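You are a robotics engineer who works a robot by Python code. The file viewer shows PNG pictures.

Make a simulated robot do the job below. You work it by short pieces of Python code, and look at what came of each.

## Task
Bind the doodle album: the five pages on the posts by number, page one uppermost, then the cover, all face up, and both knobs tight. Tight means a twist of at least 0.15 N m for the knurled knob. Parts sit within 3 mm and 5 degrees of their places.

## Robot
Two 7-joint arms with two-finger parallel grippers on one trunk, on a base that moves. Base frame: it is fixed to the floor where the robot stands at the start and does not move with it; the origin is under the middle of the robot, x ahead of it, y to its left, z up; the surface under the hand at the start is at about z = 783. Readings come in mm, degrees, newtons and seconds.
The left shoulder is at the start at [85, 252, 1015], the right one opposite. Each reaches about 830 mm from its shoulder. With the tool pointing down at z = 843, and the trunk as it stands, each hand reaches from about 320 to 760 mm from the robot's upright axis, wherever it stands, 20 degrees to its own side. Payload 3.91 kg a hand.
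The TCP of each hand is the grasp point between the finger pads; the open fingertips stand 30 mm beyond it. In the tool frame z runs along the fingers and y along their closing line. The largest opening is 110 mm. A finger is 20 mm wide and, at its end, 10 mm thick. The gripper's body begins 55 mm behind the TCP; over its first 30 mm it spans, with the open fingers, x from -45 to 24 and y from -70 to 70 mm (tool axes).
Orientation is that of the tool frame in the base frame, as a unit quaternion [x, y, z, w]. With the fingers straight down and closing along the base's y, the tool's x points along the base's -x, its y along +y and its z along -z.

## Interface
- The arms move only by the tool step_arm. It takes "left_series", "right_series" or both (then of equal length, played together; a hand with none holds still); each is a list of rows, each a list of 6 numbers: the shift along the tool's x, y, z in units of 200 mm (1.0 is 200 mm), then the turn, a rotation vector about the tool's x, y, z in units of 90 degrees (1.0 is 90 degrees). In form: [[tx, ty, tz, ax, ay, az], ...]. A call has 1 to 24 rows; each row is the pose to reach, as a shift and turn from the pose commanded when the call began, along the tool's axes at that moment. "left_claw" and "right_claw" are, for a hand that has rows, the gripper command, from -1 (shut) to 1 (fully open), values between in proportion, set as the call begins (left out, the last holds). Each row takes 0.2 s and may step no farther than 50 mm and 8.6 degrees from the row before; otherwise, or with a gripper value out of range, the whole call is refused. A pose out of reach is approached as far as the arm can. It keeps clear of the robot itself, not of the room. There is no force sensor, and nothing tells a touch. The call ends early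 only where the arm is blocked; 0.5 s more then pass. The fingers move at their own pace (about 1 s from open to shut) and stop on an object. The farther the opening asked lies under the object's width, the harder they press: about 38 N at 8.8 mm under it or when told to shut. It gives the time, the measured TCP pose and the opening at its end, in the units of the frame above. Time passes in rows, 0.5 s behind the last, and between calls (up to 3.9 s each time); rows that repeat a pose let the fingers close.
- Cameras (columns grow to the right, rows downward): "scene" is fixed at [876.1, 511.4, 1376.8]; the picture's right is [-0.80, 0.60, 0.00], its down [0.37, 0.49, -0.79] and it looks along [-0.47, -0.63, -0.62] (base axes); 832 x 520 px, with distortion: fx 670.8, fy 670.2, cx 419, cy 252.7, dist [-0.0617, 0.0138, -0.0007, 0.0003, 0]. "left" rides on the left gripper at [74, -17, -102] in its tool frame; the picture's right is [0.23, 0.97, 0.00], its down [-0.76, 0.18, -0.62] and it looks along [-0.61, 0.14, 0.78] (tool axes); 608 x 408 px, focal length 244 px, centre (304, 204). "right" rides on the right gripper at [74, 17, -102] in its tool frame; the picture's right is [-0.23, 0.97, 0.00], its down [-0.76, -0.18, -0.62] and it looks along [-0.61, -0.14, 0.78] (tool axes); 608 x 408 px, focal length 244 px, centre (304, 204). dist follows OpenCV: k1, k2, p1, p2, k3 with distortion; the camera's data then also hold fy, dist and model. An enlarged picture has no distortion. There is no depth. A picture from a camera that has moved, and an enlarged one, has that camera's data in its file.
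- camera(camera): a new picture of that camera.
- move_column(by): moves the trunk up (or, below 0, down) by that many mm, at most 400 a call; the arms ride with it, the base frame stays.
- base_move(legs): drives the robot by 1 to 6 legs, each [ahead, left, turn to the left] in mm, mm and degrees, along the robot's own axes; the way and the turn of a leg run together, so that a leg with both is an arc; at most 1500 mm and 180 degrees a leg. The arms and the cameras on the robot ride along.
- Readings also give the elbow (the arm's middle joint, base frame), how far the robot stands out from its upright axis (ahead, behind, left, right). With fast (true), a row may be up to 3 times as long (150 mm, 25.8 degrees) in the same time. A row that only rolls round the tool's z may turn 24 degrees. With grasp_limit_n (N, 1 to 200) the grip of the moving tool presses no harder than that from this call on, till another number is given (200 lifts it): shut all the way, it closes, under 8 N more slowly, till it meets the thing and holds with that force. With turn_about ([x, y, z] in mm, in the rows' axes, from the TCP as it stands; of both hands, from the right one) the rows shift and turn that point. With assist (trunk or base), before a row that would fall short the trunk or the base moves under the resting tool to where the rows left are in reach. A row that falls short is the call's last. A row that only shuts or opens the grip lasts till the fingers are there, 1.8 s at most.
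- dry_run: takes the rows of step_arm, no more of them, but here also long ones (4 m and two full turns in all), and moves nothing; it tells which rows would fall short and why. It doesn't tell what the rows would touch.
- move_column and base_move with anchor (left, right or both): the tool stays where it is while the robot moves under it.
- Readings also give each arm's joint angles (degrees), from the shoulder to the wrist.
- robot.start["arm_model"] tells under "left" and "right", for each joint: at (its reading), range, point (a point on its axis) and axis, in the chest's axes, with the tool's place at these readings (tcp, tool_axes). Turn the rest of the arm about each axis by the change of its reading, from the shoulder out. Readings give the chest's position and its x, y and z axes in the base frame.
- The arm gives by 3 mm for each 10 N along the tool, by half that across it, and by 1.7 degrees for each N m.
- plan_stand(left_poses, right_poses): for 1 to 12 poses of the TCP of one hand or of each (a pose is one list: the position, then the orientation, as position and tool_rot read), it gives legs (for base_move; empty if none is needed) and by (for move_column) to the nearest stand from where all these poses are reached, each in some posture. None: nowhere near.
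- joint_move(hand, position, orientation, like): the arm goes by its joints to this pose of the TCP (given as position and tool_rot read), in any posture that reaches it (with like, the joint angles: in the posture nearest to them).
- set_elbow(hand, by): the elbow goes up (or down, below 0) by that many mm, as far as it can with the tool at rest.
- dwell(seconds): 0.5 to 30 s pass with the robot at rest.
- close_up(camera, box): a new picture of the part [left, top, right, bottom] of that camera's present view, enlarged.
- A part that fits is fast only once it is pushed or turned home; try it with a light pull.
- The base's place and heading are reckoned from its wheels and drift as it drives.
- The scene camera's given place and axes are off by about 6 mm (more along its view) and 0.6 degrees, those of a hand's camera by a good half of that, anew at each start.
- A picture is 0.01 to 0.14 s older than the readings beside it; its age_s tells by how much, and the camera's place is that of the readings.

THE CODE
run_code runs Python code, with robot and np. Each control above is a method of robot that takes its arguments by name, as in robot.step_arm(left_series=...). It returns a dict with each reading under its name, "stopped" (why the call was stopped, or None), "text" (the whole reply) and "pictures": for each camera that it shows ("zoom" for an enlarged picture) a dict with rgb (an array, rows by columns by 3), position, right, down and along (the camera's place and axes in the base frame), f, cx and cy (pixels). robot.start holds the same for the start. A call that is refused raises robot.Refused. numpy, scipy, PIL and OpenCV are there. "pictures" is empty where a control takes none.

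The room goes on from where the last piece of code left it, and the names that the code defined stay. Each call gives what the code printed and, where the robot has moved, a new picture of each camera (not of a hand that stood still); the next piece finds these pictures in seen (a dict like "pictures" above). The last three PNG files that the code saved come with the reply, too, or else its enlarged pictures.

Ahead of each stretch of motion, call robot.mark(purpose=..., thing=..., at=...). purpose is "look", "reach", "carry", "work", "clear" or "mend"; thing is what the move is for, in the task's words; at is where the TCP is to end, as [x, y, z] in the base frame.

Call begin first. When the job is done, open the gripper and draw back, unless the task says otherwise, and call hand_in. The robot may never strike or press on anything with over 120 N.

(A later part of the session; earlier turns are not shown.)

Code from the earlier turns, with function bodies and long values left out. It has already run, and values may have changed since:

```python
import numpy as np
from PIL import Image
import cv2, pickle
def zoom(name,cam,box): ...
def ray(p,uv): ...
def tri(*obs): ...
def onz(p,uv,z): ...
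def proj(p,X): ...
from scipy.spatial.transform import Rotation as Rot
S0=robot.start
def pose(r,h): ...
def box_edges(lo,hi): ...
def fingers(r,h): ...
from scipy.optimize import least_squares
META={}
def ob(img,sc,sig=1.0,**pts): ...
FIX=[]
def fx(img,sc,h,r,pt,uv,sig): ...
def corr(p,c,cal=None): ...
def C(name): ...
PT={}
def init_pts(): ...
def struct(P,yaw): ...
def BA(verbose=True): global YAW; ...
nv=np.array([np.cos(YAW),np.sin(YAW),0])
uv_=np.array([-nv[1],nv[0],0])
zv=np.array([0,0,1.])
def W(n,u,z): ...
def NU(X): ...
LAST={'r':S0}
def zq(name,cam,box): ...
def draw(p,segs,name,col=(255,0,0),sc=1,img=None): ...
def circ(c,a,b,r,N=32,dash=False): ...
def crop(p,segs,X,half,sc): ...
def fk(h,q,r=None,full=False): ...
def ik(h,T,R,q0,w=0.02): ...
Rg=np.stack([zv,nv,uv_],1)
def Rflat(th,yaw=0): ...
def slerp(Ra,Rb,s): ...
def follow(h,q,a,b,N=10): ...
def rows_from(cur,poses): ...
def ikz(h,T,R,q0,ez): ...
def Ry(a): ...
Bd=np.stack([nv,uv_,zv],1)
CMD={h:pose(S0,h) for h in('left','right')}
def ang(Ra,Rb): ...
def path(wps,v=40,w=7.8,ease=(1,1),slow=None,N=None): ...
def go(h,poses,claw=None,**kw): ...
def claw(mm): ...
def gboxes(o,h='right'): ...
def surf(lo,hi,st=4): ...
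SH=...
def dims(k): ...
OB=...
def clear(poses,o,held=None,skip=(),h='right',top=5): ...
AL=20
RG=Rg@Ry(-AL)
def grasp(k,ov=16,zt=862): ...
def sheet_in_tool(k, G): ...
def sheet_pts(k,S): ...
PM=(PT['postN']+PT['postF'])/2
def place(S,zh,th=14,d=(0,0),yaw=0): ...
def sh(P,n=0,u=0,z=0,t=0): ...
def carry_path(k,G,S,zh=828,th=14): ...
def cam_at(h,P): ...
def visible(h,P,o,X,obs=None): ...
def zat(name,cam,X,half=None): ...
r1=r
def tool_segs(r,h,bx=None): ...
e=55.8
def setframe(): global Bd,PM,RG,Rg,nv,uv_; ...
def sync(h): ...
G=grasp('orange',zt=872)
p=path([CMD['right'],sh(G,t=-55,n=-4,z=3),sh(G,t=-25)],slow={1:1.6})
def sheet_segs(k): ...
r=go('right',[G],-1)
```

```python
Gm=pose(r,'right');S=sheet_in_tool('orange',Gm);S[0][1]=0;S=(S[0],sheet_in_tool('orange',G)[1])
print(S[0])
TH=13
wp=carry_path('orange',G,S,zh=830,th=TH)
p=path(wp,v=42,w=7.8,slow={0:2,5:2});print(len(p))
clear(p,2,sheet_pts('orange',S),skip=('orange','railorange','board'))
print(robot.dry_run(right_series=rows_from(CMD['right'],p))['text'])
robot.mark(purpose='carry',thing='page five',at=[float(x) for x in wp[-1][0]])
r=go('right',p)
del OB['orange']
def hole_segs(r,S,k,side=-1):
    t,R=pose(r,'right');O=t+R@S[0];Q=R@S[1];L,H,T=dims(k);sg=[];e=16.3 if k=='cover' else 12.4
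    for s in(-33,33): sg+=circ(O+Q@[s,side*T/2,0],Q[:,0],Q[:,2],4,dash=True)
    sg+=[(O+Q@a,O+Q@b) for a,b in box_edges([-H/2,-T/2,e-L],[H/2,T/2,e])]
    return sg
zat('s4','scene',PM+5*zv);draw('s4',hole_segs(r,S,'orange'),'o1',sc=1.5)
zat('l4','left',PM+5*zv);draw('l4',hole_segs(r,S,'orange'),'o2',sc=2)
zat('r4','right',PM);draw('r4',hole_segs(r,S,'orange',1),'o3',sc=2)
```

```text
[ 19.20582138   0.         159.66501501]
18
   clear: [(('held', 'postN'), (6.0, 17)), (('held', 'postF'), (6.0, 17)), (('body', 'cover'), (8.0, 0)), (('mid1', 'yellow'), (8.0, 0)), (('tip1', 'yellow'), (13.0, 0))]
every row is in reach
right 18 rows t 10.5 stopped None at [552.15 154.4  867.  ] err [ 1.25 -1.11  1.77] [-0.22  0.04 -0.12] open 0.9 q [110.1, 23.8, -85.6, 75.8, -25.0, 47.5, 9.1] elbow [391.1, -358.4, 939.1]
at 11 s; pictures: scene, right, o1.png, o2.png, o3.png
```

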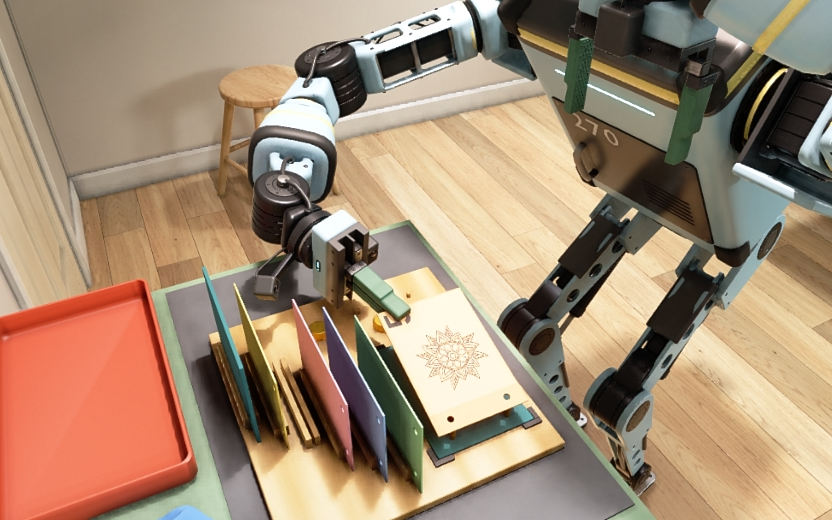

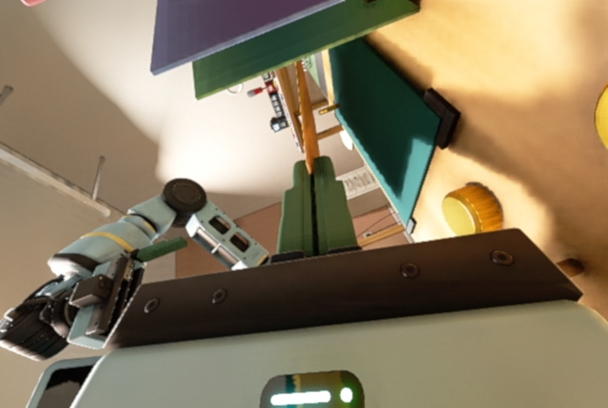

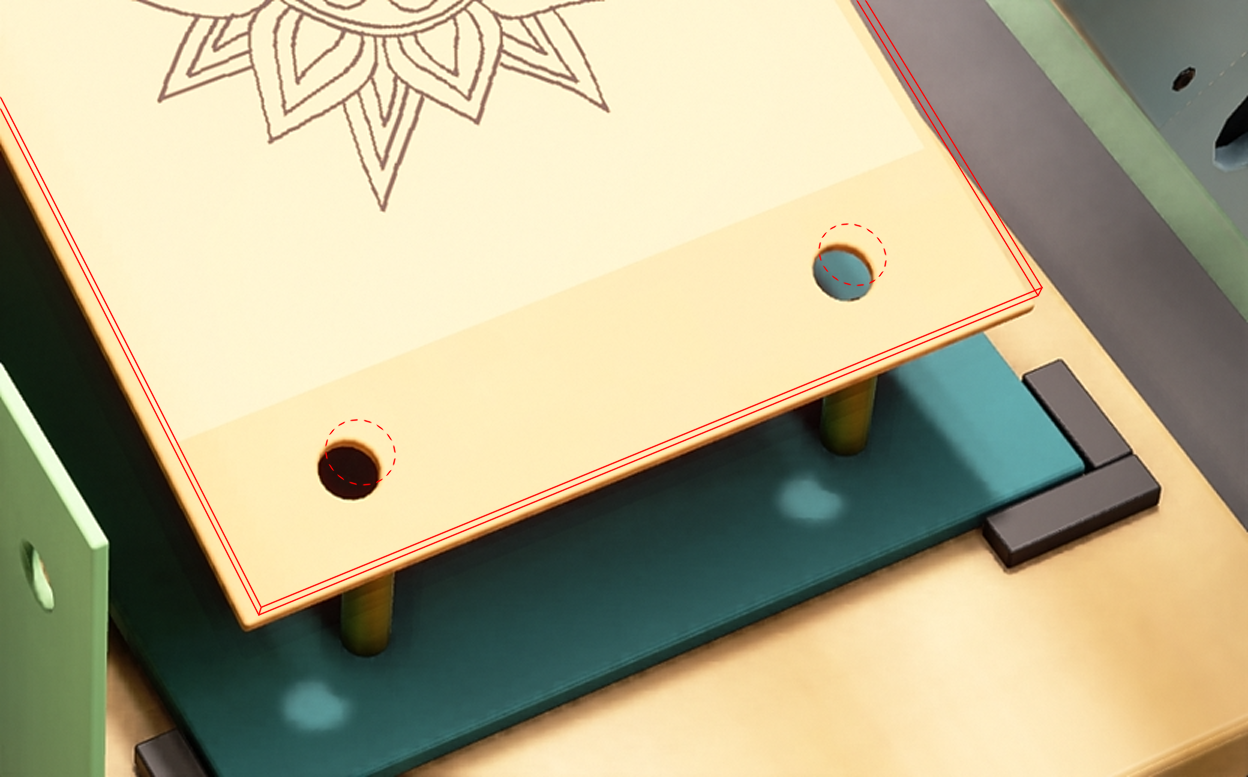

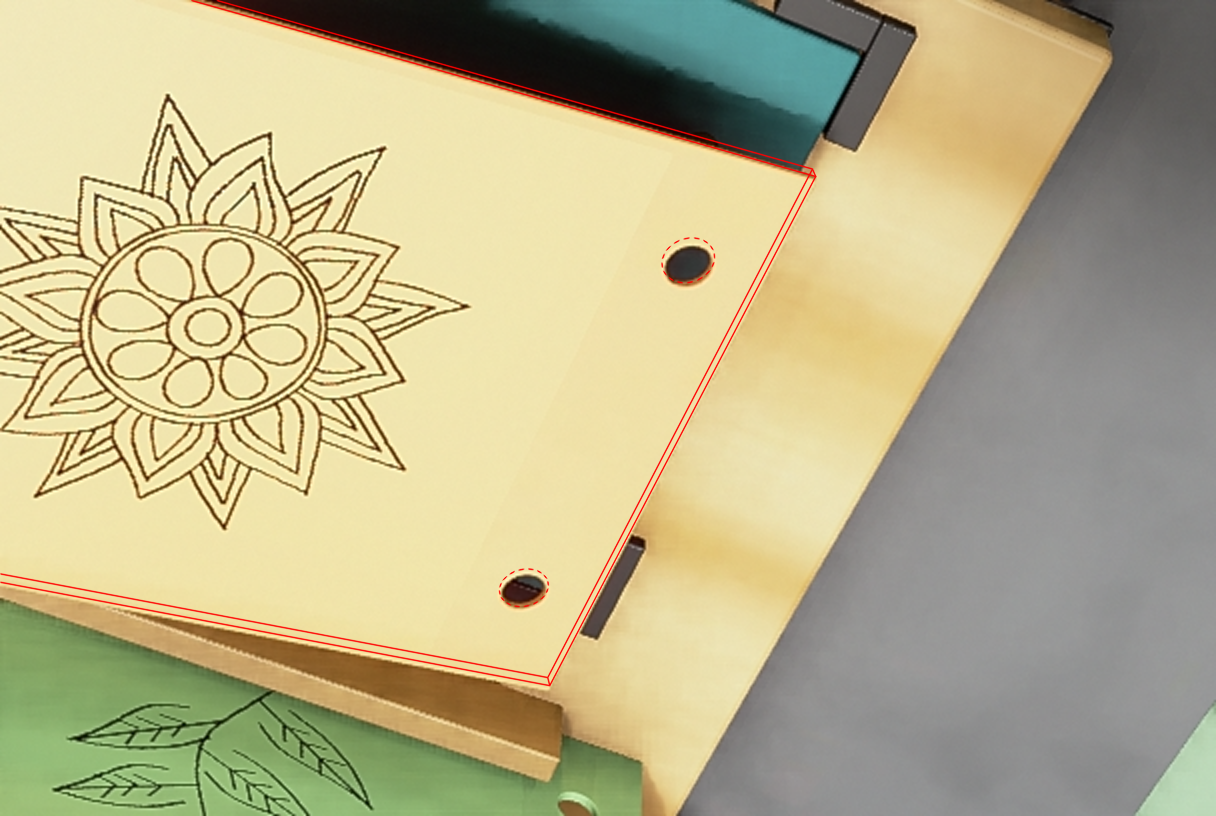

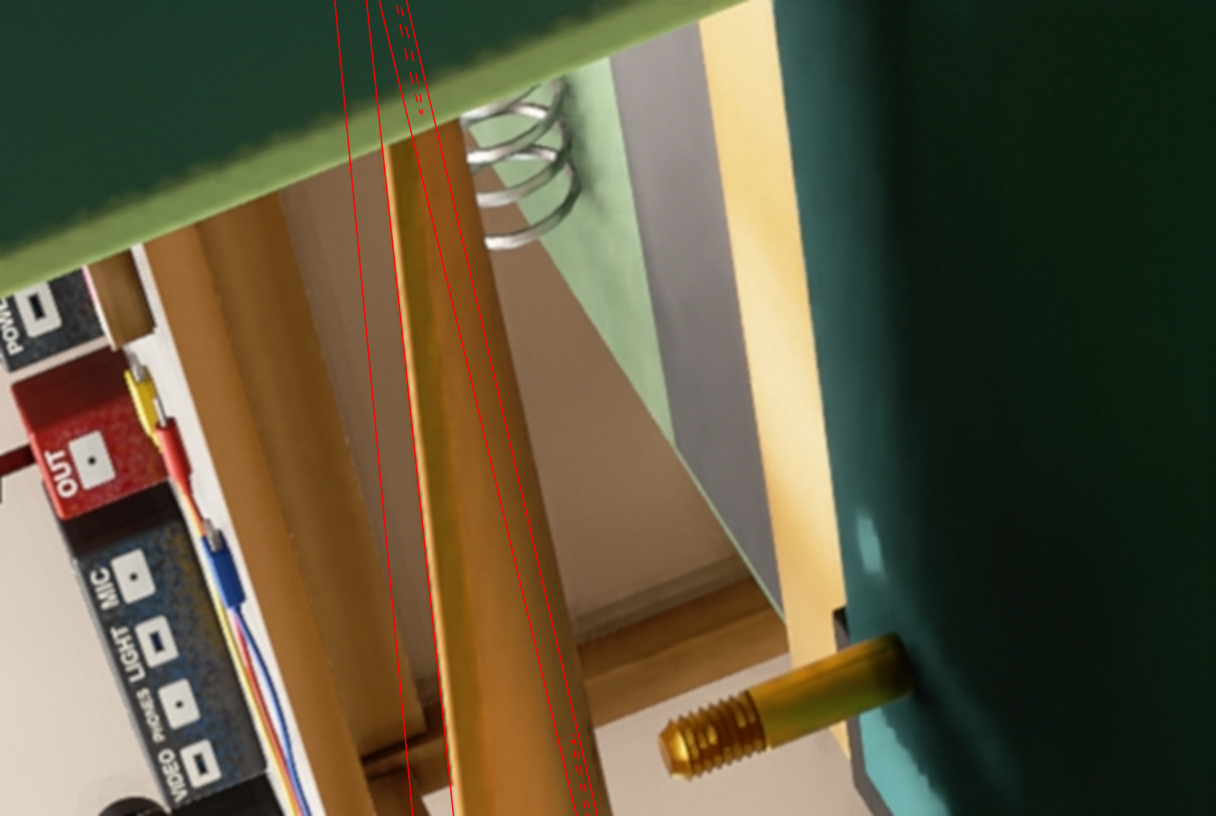

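```python
r4=r
def reg(name,ref='l_b',X=None,half=45):
    # shift of a static patch between the start picture and this one, beyond what the camera data predict
    X=PT['bNP']+W(4,-4,0) if X is None else X
    a,b=C(ref),C(name);ca,cb=proj(a,X),proj(b,X);s=a['f']/b['f']
    def patch(p,c,s,h):
        M=np.array([[s,0,c[0]-.5-s*h],[0,s,c[1]-.5-s*h]],np.float32)
        g=cv2.warpAffine(p['rgb'],M,(2*h+1,2*h+1),flags=cv2.INTER_CUBIC|cv2.WARP_INVERSE_MAP).astype(np.float32)
        g=cv2.GaussianBlur(np.log(g.mean(2)+30),(0,0),1);return np.hypot(cv2.Sobel(g,5,1,0),cv2.Sobel(g,5,0,1))
    A=patch(a,ca,s,half-12);B=patch(b,cb,1,half);m=cv2.matchTemplate(B,A,cv2.TM_CCOEFF_NORMED);y,x=np.unravel_index(m.argmax(),m.shape)
    sub=lambda l,c,r:.5*(l-r)/(l-2*c+r)
    return np.array([x-12+sub(*m[y,x-1:x+2]),y-12+sub(*m[y-1:y+2,x])]),m.max()
print(reg('l4'),reg('s4','s_b'))
PN2=tri((C('s_b'),np.array([689,131])/1.5),(C('l_b'),np.array([693,341])/2));PF2=tri((C('s_b'),np.array([239,315])/1.5),(C('l_b'),np.array([530,668])/2))
print(NU(PN2[0]),PN2[1],NU(PF2[0]),PF2[1],NU(PT['postN']),NU(PT['postF']))
def sheet_pose(r,S):
    t,R=pose(r,'right');return t+R@S[0],R@S[1]
def holes_view(names,O,Q,k,out='o1',rad=4):
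    T=dims(k)[2];rows=[]
    for nm in names:
        p=C(nm);row=[]
        if META[nm][0]=='left':
            s,_=reg(nm);p['cx']+=s[0];p['cy']+=s[1]
        for s in(33,-33):
            c=O+Q@[s,0,0];sc=8 if META[nm][0]=='scene' else 12;half=32 if sc==8 else 64/3
            im=draw(p,circ(c+Q[:,1]*-T/2,Q[:,0],Q[:,2],rad,dash=True),None,sc=sc)
            im=draw(p,circ(c+Q[:,1]*T/2,Q[:,0],Q[:,2],rad,dash=True),None,col=(0,80,255),sc=sc,img=im)
            cc=proj(p,c)*sc;row.append(cv2.getRectSubPix(im,(512,512),(float(round(cc[0]))-.5,float(round(cc[1]))-.5)))
        rows.append(np.hstack(row))
    Image.fromarray(np.vstack(rows)).save(out+'.png')
def fit_holes(names,O,Q,k,rad=4.0,verbose=True):
    T=dims(k)[2];cams=[]
    for nm in names:
        p=C(nm)
        if META[nm][0]=='left':
            s,q=reg(nm);p['cx']+=s[0];p['cy']+=s[1]
            if verbose: print('reg',np.round(s,2),round(float(q),2))
        g=cv2.GaussianBlur(np.sqrt(p['rgb'].astype(np.float32)),(0,0),.8);cams.append((p,g))
    from scipy.ndimage import map_coordinates as mc
    def plane_xy(p,uv,c,Q):
        d=p['along']+((uv[:,0]-p['cx'])/p['f'])[:,None]*p['right']+((uv[:,1]-p['cy'])/p['f'])[:,None]*p['down']
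        X=p['position']+d*(((c-p['position'])@Q[:,1])/(d@Q[:,1]))[:,None];return np.linalg.norm(X-c,axis=1)
    # centre of the see-through patch first, then its outline
    E=[]
    for p,g in cams:
        for s in(33,-33):
            c=proj(p,O+Q@[s,0,0]);px=p['f']/((O-p['position'])@p['along'])
            Y,X=np.mgrid[:g.shape[0],:g.shape[1]];D=np.hypot(X+.5-c[0],Y+.5-c[1])/px
            ref=np.median(g[(D>7.5)&(D<9)],0);dif=np.linalg.norm(g-ref,axis=2);thr=max(1.2,.45*np.percentile(dif[D<5],70))
            m=((dif>thr)&(D<8)).astype(np.uint8);n,lab,st,cen=cv2.connectedComponentsWithStats(m)
            j=1+np.argmax(st[1:,4]);c=cen[j]+.5;pts=[]
            for a in np.linspace(0,2*np.pi,48,endpoint=False):
                rr=np.arange(1.2*px,5.2*px,.25);u=c[0]+rr*np.cos(a);v=c[1]+rr*np.sin(a)
                pr=np.stack([mc(g[...,i],[v-.5,u-.5],order=1) for i in range(3)],1);gr=np.linalg.norm(np.gradient(pr,axis=0),axis=1)
                gr=np.convolve(gr,np.ones(3)/3,'same');i=gr.argmax();pts.append((u[i],v[i]))
            E.append((p,s,np.array(pts)))
    def model(x): return O+W(*x[:3]),Rot.from_rotvec(np.radians(x[3])*zv+np.radians(x[4])*Q[:,2]).as_matrix()@Q
    def res(x):
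        o,q=model(x);r=[]
        for p,s,pts in E:
            c=o+q@[s,0,0];a=plane_xy(p,pts,c-q[:,1]*T/2,q)-x[5];b=plane_xy(p,pts,c+q[:,1]*T/2,q)-x[5]
            m=np.maximum(a,b);r.extend(np.where(np.abs(m)<np.abs(a),m,a) if it else m)
        return np.r_[r,(x[5]-rad)*2]
    x=np.array([0,0,0,0,0,rad],float)
    for it in(0,1): sol=least_squares(res,x,loss='cauchy',f_scale=.15);x=sol.x
    o,q=model(x)
    if verbose:
        print('fit',np.round(x,2),'median res',round(float(np.median(np.abs(sol.fun))),3))
        for nm,s,P in(('N',-33,PN2[0]),('F',33,PF2[0])): print(' hole',nm,'minus post top (n,u,z)',NU(o+q@[s,0,0]-P))
    return o,q
O,Q=fit_holes(['s4','l4'],*sheet_pose(r,S),'orange');holes_view(['s4','l4'],O,Q,'orange')
```

```text
(array([ 0.22518042, -0.03552353]), np.float32(0.60605127)) (array([-0.15791236, -0.26225051]), np.float32(0.9659321))
[481.25 308.06 822.1 ] [0.0, 0.0] [547.33 308.18 822.1 ] [0.1, 0.1] [481.27 308.09 822.12] [547.4  308.12 822.11]
reg [ 0.23 -0.04] 0.61
fit [ 1.75  0.8  -1.32 -0.14 -0.26  3.69] median res 0.07
 hole N minus post top (n,u,z) [ 3.19 -0.33  7.51]
 hole F minus post top (n,u,z) [ 3.12 -0.54  8.03]
at 11 s; pictures: o1.png
```

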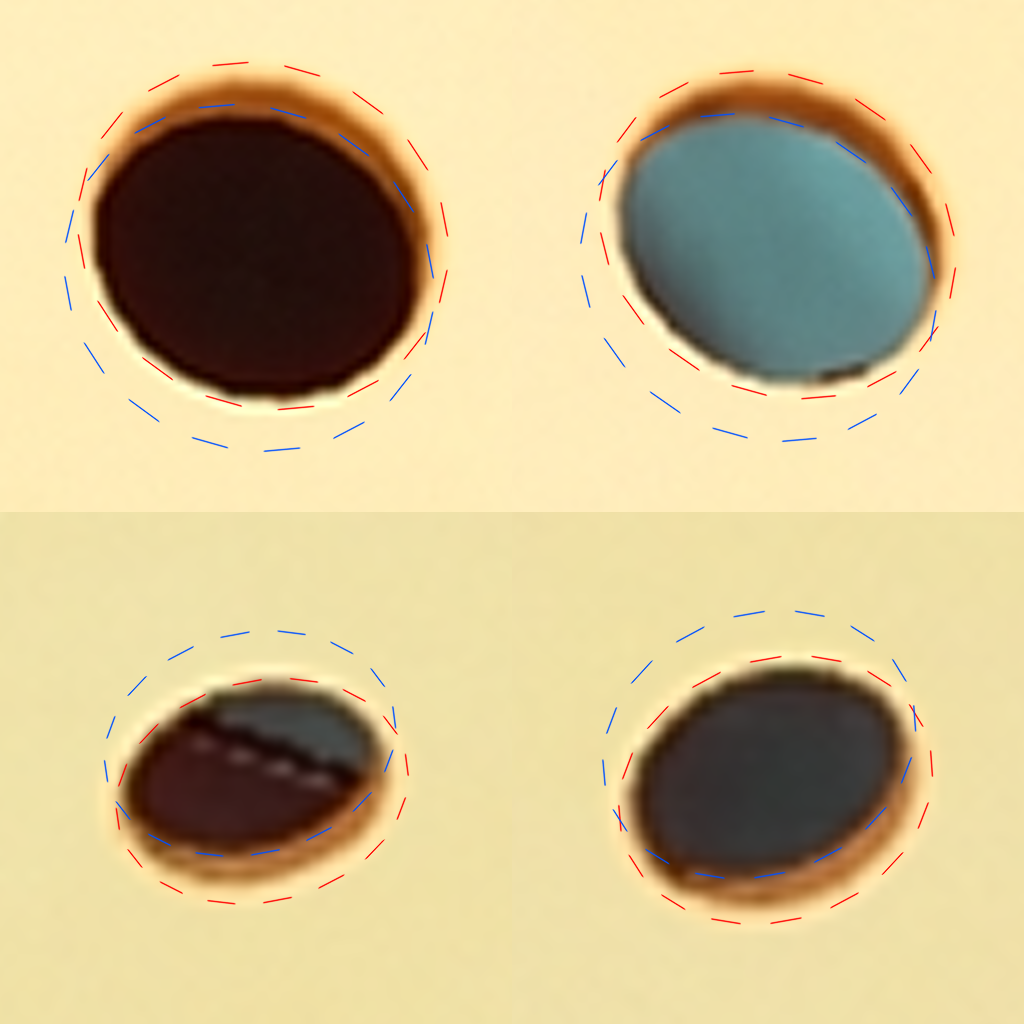

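```python
def adjust(O,dn,du,dz,yaw=0,roll=0,pitch=0,h='right'):
    T,R=CMD[h];M=Rot.from_rotvec(np.radians(yaw)*zv+np.radians(roll)*uv_-np.radians(pitch)*nv).as_matrix()
    return O+M@(T-O)+W(dn,du,dz),M@R
def measure(tag,k,guess=None,show=True):
    r=LAST['r'];zat('s'+tag,'scene',PM+5*zv);zat('l'+tag,'left',PM+5*zv)
    O,Q=fit_holes(['s'+tag,'l'+tag],*(guess or sheet_pose(r,S)),k,rad=3.75)
    if show: holes_view(['s'+tag,'l'+tag],O,Q,k,rad=3.75)
    t,R=pose(r,'right');print(' in tool',np.round(R.T@(O-t),2),'planned',np.round(S[0],2))
    return O,Q
t,R=pose(r,'right');Splan=S;S=(R.T@(O-t),R.T@Q);print(S[0]-Splan[0])
P=adjust(O,-3.15,0.43,-5,yaw=.15,roll=.3)
r=go('right',path([CMD['right'],P],N=2))
O,Q=measure('5','orange')
```

```text
[2.00755722 1.11324933 0.41772023]
right 2 rows t 11.2 stopped None at [549.63 156.87 861.3 ] err [1.31 0.84 1.25] [0.11 0.11 0.  ] open 0.9 q [109.3, 23.7, -85.6, 76.1, -24.9, 47.0, 8.8] elbow [388.6, -358.8, 936.3]
reg [ 0.22 -0.1 ] 0.59
fit [-0.55 -1.27  1.07  0.17  0.81  3.68] median res 0.201
 hole N minus post top (n,u,z) [-0.28  1.02  4.66]
 hole F minus post top (n,u,z) [-0.36  0.83  3.69]
 in tool [ 20.18   0.36 158.89] planned [ 21.21   1.11 160.08]
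at 11 s; pictures: scene, right, o1.png
```

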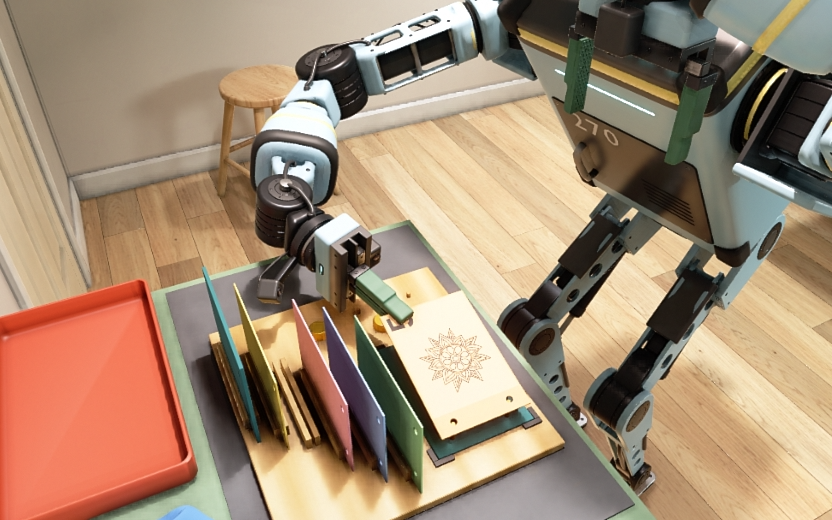

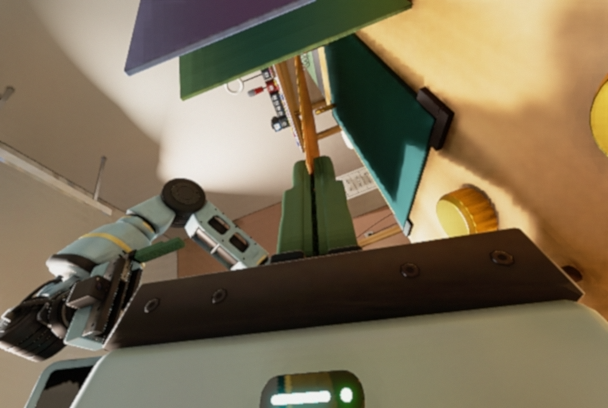

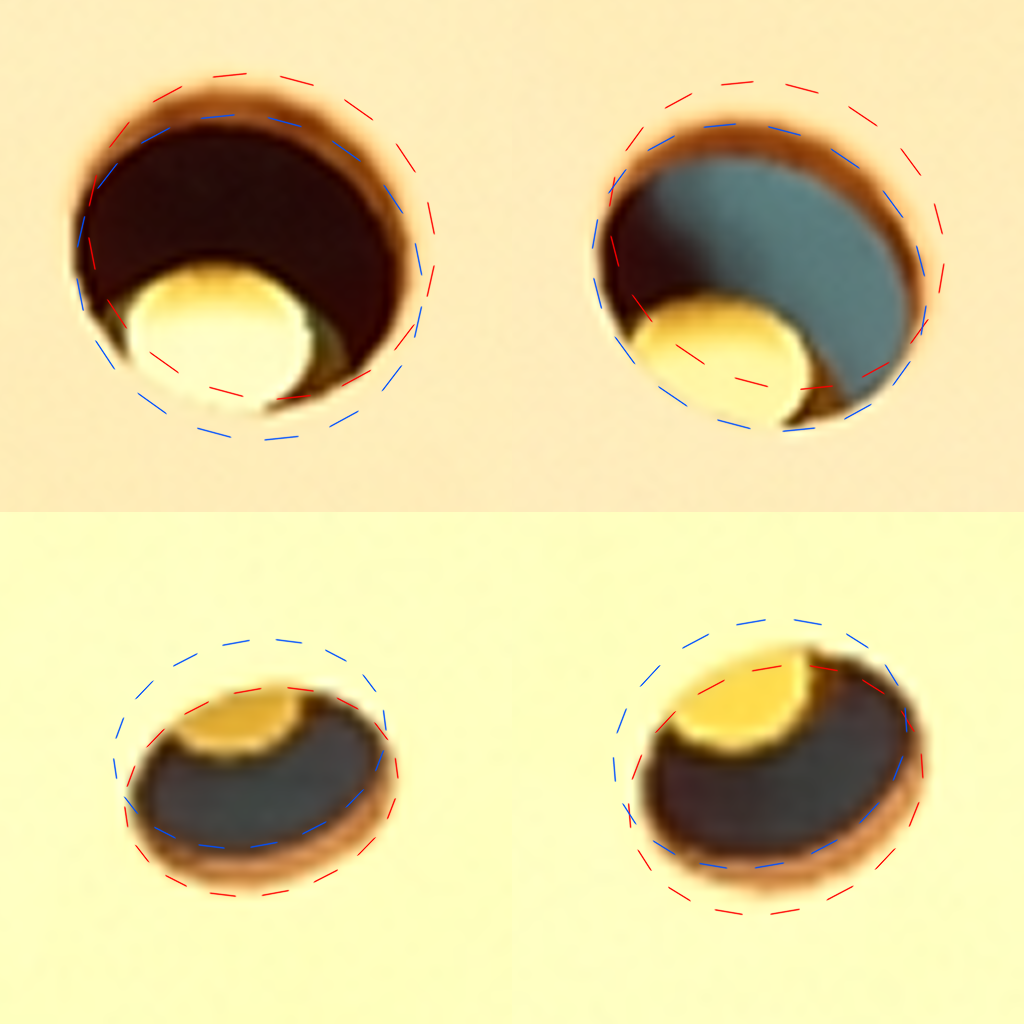

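```python
from scipy.ndimage import map_coordinates as mc
def fit_holes(names,O,Q,k,rad=3.72,verbose=True,wide=None):
    T=dims(k)[2];cams=[]
    for nm in names:
        p=C(nm)
        if META[nm][0]=='left':
            s,q=reg(nm);p['cx']+=s[0];p['cy']+=s[1]
            if verbose: print(' reg',np.round(s,2),round(float(q),2))
        g=cv2.GaussianBlur(np.sqrt(p['rgb'].astype(np.float32)),(0,0),.8)
        mask=np.zeros(g.shape[:2],np.uint8)
        for P in(PN2[0],PF2[0]):
            pts=[a for a,b in circ(P+.3*zv,nv,uv_,2.6)+circ(P-1.5*zv,nv,uv_,3.5)+circ(P-24*zv,nv,uv_,3.5)]
            cv2.fillConvexPoly(mask,cv2.convexHull(np.round(proj(p,np.array(pts))-.5).astype(np.int32)),1)
        cams.append((p,g,mask))
    def rho(p,uv,c,Q):
        d=p['along']+((uv[:,0]-p['cx'])/p['f'])[:,None]*p['right']+((uv[:,1]-p['cy'])/p['f'])[:,None]*p['down']
        X=p['position']+d*(((c-p['position'])@Q[:,1])/(d@Q[:,1]))[:,None];return np.linalg.norm(X-c,axis=1)
    def model(x): return O+W(*x[:3]),Rot.from_rotvec(np.radians(x[3])*zv+np.radians(x[4])*Q[:,2]).as_matrix()@Q
    x=np.array([0,0,0,0,0,rad],float)
    for it,wd in enumerate(wide or (2.8,1.6,1.0,.8)):
        o,q=model(x);E=[]
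        for p,g,mask in cams:
            for s in(33,-33):
                c3=o+q@[s,0,0];c=proj(p,c3);px=p['f']/((o-p['position'])@p['along']);pts=[]
                for a in np.linspace(0,2*np.pi,60,endpoint=False):
                    rr=np.arange(.3*px,8*px,.25);uv=c+rr[:,None]*[np.cos(a),np.sin(a)]
                    m=np.maximum(rho(p,uv,c3-q[:,1]*T/2,q),rho(p,uv,c3+q[:,1]*T/2,q))-x[5];ok=np.abs(m)<wd
                    if ok.sum()<3: continue
                    pr=np.stack([mc(g[...,i],[uv[:,1]-.5,uv[:,0]-.5],order=1) for i in range(3)],1);gr=np.linalg.norm(np.gradient(pr,axis=0),axis=1)
                    gr=np.convolve(gr,np.ones(3)/3,'same')*ok;i=gr.argmax()
                    if mask[int(uv[i,1]),int(uv[i,0])] or gr[i]<.04: continue
                    pts.append(uv[i])
                if pts:E.append((p,s,np.array(pts)))
        def res(x):
            o,q=model(x);r=[]
            for p,s,pts in E:
                c=o+q@[s,0,0];a=rho(p,pts,c-q[:,1]*T/2,q)-x[5];b=rho(p,pts,c+q[:,1]*T/2,q)-x[5]
                m=np.maximum(a,b);r.extend(np.where(np.abs(m)<np.abs(a)+.1,m,a) if it>1 else m)
            return np.r_[r,(x[5]-rad)*2,.1*x[3:5]]
        sol=least_squares(res,x,loss='cauchy',f_scale=.5 if it==0 else .15);x=sol.x
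    o,q=model(x)
    if verbose:
        print(' fit',np.round(x,2),'median res',round(float(np.median(np.abs(sol.fun))),3),[len(e[2]) for e in E])
        for nm,s,P in(('N',-33,PN2[0]),('F',33,PF2[0])): print(' hole',nm,'minus post top (n,u,z)',NU(o+q@[s,0,0]-P))
    return o,q
_=fit_holes(['s4','l4'],*sheet_pose(r4,Splan),'orange')
O,Q=fit_holes(['s5','l5'],*sheet_pose(r,S),'orange');holes_view(['s5','l5'],O,Q,'orange',rad=3.72)
```

```text
reg [ 0.23 -0.04] 0.61
 fit [ 1.74  0.82 -1.18 -0.08  0.    3.77] median res 0.072 [51, 50, 60, 60]
 hole N minus post top (n,u,z) [ 3.18 -0.3   7.81]
 hole F minus post top (n,u,z) [ 3.11 -0.51  8.02]
 reg [ 0.22 -0.1 ] 0.59
 fit [-0.57 -1.25  1.3   0.11  0.34  3.72] median res 0.119 [39, 42, 38, 39]
 hole N minus post top (n,u,z) [-0.29  1.02  4.63]
 hole F minus post top (n,u,z) [-0.37  0.87  4.19]
at 11 s; pictures: o1.png
```

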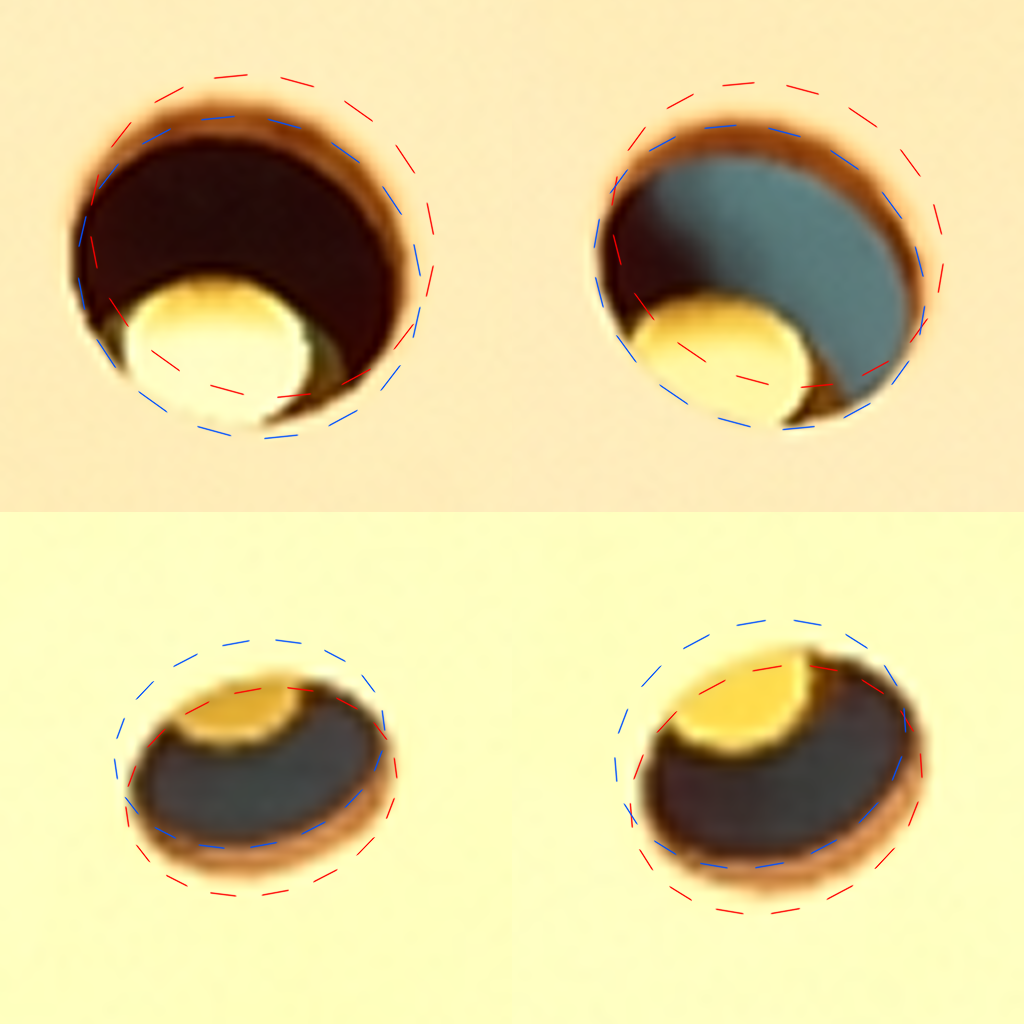

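```python
def fit_holes(names,O,Q,k,rad=3.75,verbose=True,free_r=True):
    T=dims(k)[2];cams=[]
    for nm in names:
        p=C(nm)
        if META[nm][0]=='left':
            s,q=reg(nm);p['cx']+=s[0];p['cy']+=s[1]
            if verbose: print(' reg',np.round(s,2),round(float(q),2))
        g=cv2.GaussianBlur(p['rgb'].astype(np.float32),(0,0),.7)
        mask=np.zeros(g.shape[:2],np.uint8)
        for P in(PN2[0],PF2[0]):
            pts=[a for a,b in circ(P+.3*zv,nv,uv_,2.6)+circ(P-1.5*zv,nv,uv_,3.4)]
            cv2.fillConvexPoly(mask,cv2.convexHull(np.round(proj(p,np.array(pts))-.5).astype(np.int32)),1)
        cams.append((p,g,mask))
    def rho(p,uv,c,Q):
        d=p['along']+((uv[:,0]-p['cx'])/p['f'])[:,None]*p['right']+((uv[:,1]-p['cy'])/p['f'])[:,None]*p['down']
        X=p['position']+d*(((c-p['position'])@Q[:,1])/(d@Q[:,1]))[:,None];return np.linalg.norm(X-c,axis=1)
    def model(x): return O+W(*x[:3]),Rot.from_rotvec(np.radians(x[3])*zv+np.radians(x[4])*Q[:,2]).as_matrix()@Q
    x=np.array([0,0,0,0,0,rad],float)
    for it,wd in enumerate((3.6,2.2,1.6,1.4)):
        o,q=model(x);E=[]
        for p,g,mask in cams:
            for s in(33,-33):
                c3=o+q@[s,-T/2,0];pts=[]
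                for a in np.linspace(0,2*np.pi,72,endpoint=False):
                    rr=np.arange(rad+wd+.8,max(rad-wd-.7,0),-.04);uv=proj(p,c3+rr[:,None]*(q[:,0]*np.cos(a)+q[:,2]*np.sin(a)))
                    pr=np.stack([mc(g[...,i],[uv[:,1]-.5,uv[:,0]-.5],order=1) for i in range(3)],1)
                    dif=np.linalg.norm(pr-np.median(pr[:18],0),axis=1);j=np.nonzero(dif>38)[0]
                    if len(j)==0 or j[0]<18: continue
                    j=j[0];pk=dif[j:j+14].max();i=np.nonzero(dif[j-10:]>pk/2)[0][0]+j-10
                    if mask[int(uv[i,1]),int(uv[i,0])]: continue
                    pts.append(uv[i])
                if pts:E.append((p,s,np.array(pts)))
        def res(x):
            o,q=model(x);r=[]
            for p,s,pts in E: r.extend(rho(p,pts,o+q@[s,-T/2,0],q)-x[5])
            return np.r_[r,(x[5]-rad)*2,.1*x[3:5]]
        sol=least_squares(res,x,loss='cauchy',f_scale=.5 if it==0 else .15);x=sol.x
    o,q=model(x)
    if verbose:
        print(' fit',np.round(x,2),'median res',round(float(np.median(np.abs(sol.fun))),3),[len(e[2]) for e in E])
        for nm,s,P in(('N',-33,PN2[0]),('F',33,PF2[0])): print(' hole',nm,'minus post top (n,u,z)',NU(o+q@[s,0,0]-P))
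    return o,q
O4,Q4=fit_holes(['s4','l4'],*sheet_pose(r4,Splan),'orange')
O,Q=fit_holes(['s5','l5'],*sheet_pose(r,S),'orange');holes_view(['s5','l5'],O,Q,'orange',rad=3.75)
for rr,o in((r4,O4),(r,O)):
    t,R=pose(rr,'right');print(R.T@(o-t))
```

```text
reg [ 0.23 -0.04] 0.61
 fit [ 1.71  0.67 -1.41 -0.17 -0.02  3.67] median res 0.038 [63, 60, 72, 72]
 hole N minus post top (n,u,z) [ 3.15 -0.4   7.56]
 hole F minus post top (n,u,z) [ 3.08 -0.71  7.8 ]
 reg [ 0.22 -0.1 ] 0.59
 fit [-0.33 -1.23  0.36 -0.04  0.22  3.67] median res 0.119 [50, 50, 53, 52]
 hole N minus post top (n,u,z) [-0.05  1.1   3.63]
 hole F minus post top (n,u,z) [-0.13  0.83  3.31]
[ 21.13782477   1.22989431 159.99959475]
[ 20.46551773   1.03775506 158.99676074]
at 11 s; pictures: o1.png
```

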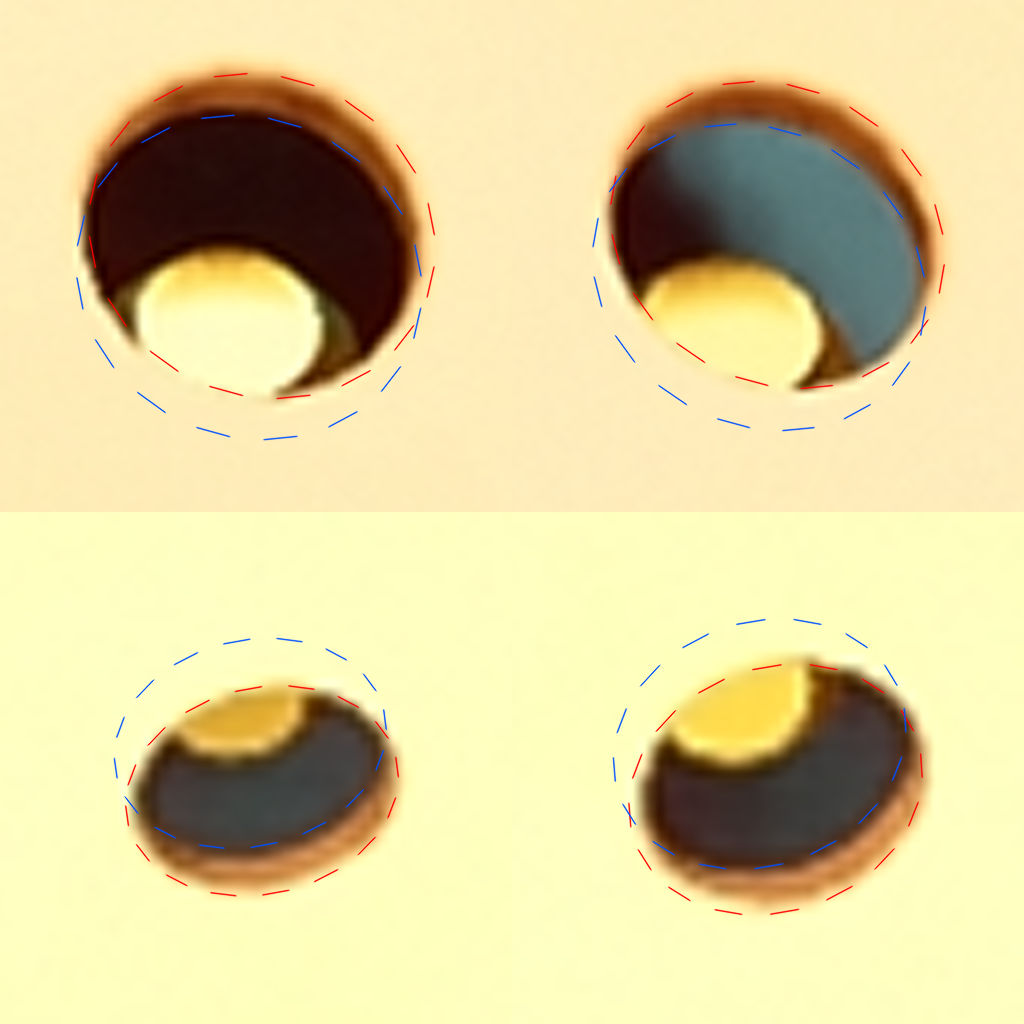

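```python
def refresh():
    r=robot.camera(camera='scene');print({k:v for k,v in r.items() if k in('time','right_position','right_tool_rot','right_opening','left_position','left_tool_rot','left_opening')})
    if 'right_position' in r: LAST['r']=r
    return r
rr=refresh();print(rr['text'])
O,Q=measure('6','orange')
```

```text
{}
taken
 reg [ 0.22 -0.1 ] 0.6
 fit [-0.33 -1.24  0.35 -0.04  0.22  3.68] median res 0.119 [50, 50, 52, 52]
 hole N minus post top (n,u,z) [-0.06  1.1   3.61]
 hole F minus post top (n,u,z) [-0.13  0.82  3.3 ]
 in tool [ 20.46   1.05 158.99] planned [ 21.21   1.11 160.08]
at 11 s; pictures: o1.png
```

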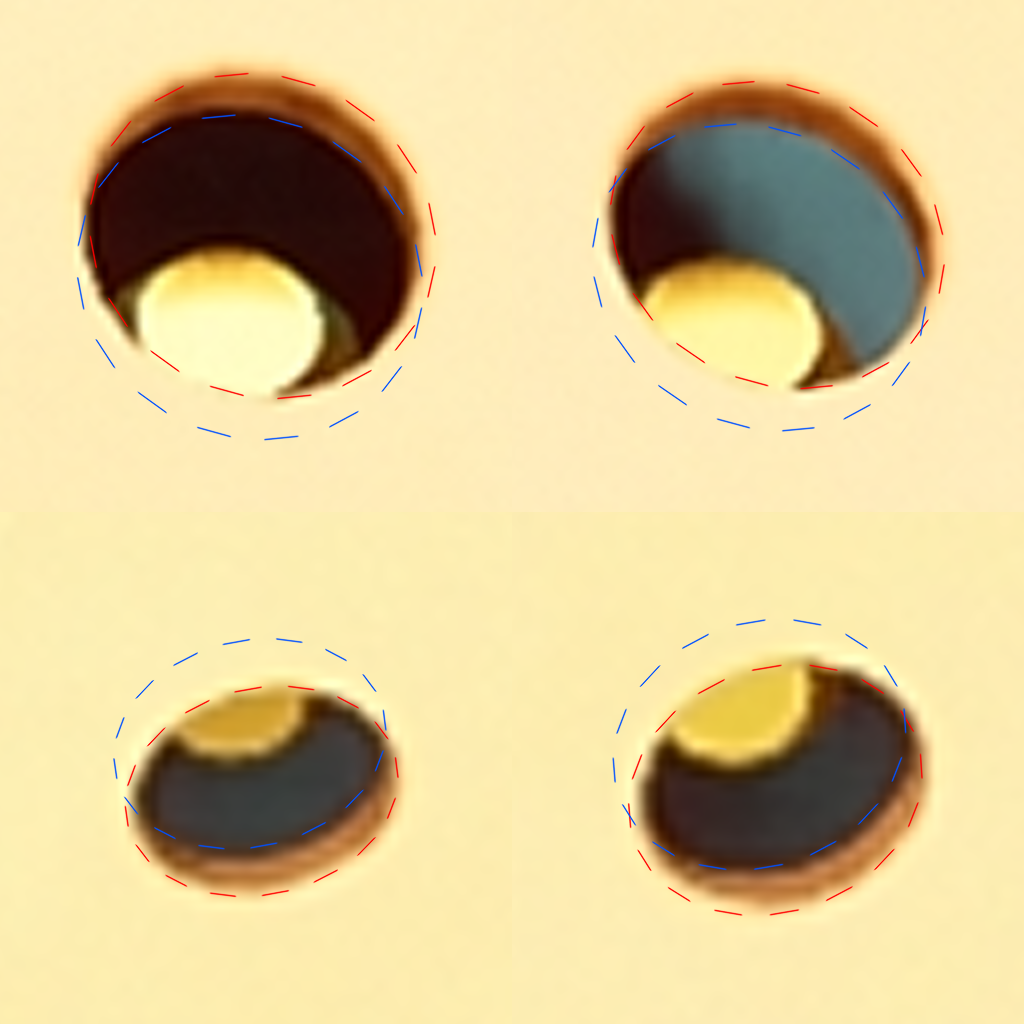

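```python
P1=adjust(O,0,-1.2,-1,yaw=.2);P2=sh(P1,z=-2.2);P3=sh(P1,z=-4.5)
r=go('right',[P1,P2,P3])
O,Q=measure('7','orange')
draw('s7',[],'o2',sc=1.5)
```

```text
right 3 rows t 12.3 stopped None at [548.36 154.49 854.4 ] err [-0.5  -0.46 -0.15] [0.13 0.31 0.05] open 0.9 q [108.6, 23.7, -85.5, 75.8, -25.1, 47.2, 8.2] elbow [390.7, -357.3, 932.3]
 reg [0.3  0.13] 0.59
 fit [ 0.44  0.44  1.21 -0.09  0.18  3.76] median res 0.068 [46, 45, 33, 36]
 hole N minus post top (n,u,z) [-0.56  0.41 -2.45]
 hole F minus post top (n,u,z) [-0.63  0.09 -2.71]
 in tool [ 21.67  -0.17 160.08] planned [ 21.21   1.11 160.08]
at 12 s; pictures: scene, right, o1.png, o2.png
```

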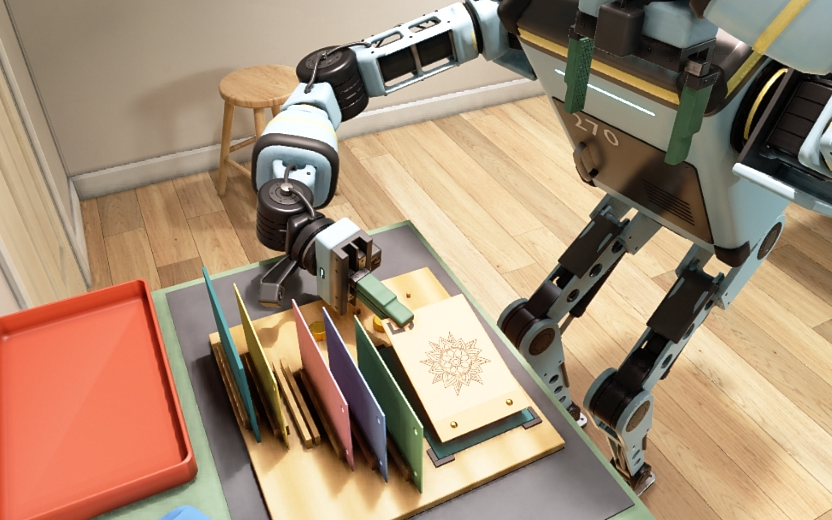

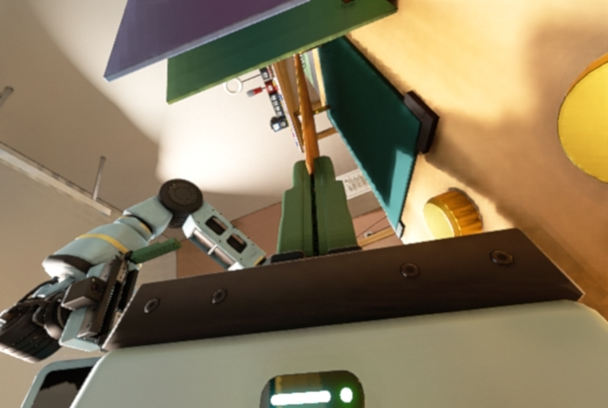

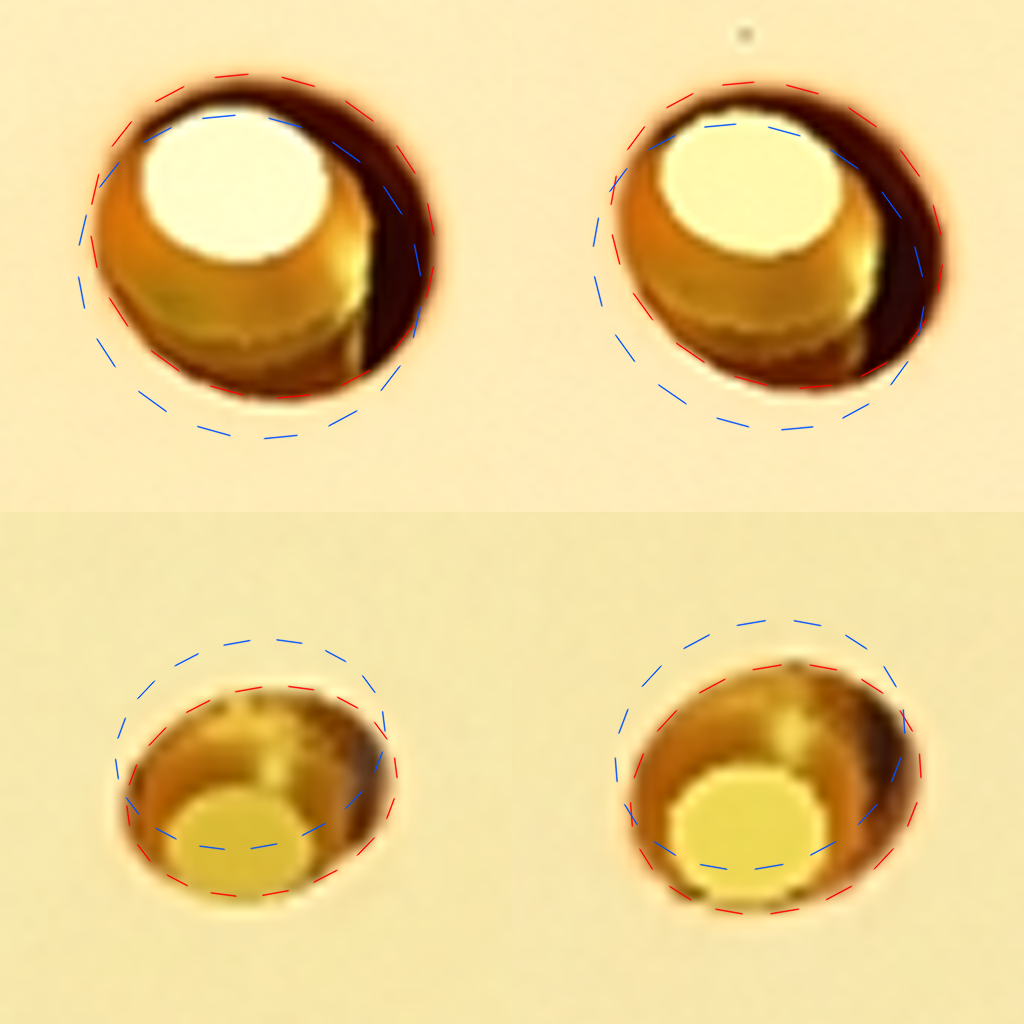

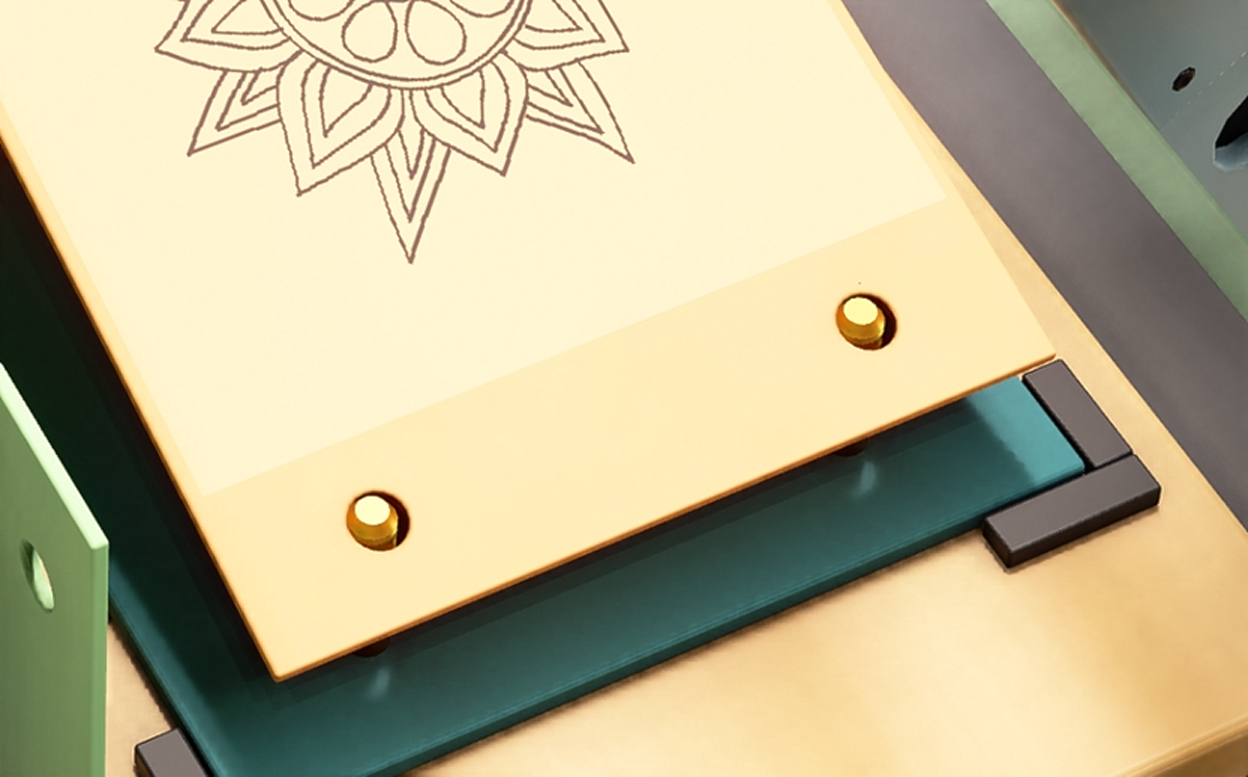

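```python
P=adjust(O,0.4,-0.1,-5.5)
for o in(44,50,56): clear([P,sh(P,u=-30,n=5)],o,top=3)
r=go('right',path([CMD['right'],P],N=2))
O,Q=measure('8','orange',show=False)
assert O[2]<817
robot.mark(purpose='clear',thing='page five',at=[float(x) for x in sh(P,u=-30,n=5)[0]])
r=go('right',[P,sh(P,u=-4,n=.6),sh(P,u=-13,n=2),sh(P,u=-23,n=4),sh(P,u=-30,n=5)],claw(50))
zq('s9','scene',[340,285,570,480]);draw('s9',[],'o1',sc=1.5)
zat('s9b','scene',PM-10*zv);draw('s9b',[],'o2',sc=1.5)
```

```text
clear: [(('mid1', 'k1'), (6.3, 1)), (('body', 'pegB'), (6.4, 0)), (('tip1', 'k1'), (7.2, 1))]
   clear: [(('mid1', 'k1'), (3.5, 1)), (('tip1', 'k1'), (4.3, 1)), (('body', 'pegB'), (6.4, 0))]
   clear: [(('mid1', 'k1'), (0.7, 1)), (('tip1', 'k1'), (1.3, 1)), (('body', 'pegB'), (6.4, 0))]
right 2 rows t 12.9 stopped None at [548.27 154.98 850.3 ] err [-0.99  0.13  1.25] [0.13 0.31 0.05] open 0.9 q [108.0, 23.5, -85.5, 75.3, -25.1, 47.3, 7.6] elbow [388.5, -356.5, 928.5]
 reg [0.1  0.03] 0.6
 fit [ 0.78 -0.24 -0.46 -0.09  0.08  3.93] median res 0.064 [51, 53, 53, 49]
 hole N minus post top (n,u,z) [-0.31  0.21 -8.27]
 hole F minus post top (n,u,z) [-0.38 -0.09 -8.43]
 in tool [ 21.91   1.61 159.69] planned [ 21.21   1.11 160.08]
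right 5 rows t 14.7 stopped None at [554.17 125.46 849.6 ] err [-0.09  0.61  0.55] [0.13 0.31 0.05] open 49.6 q [108.7, 27.7, -86.3, 77.5, -23.3, 49.0, 6.2] elbow [382.0, -379.4, 935.0]
at 15 s; pictures: scene, right, o1.png, o2.png
```

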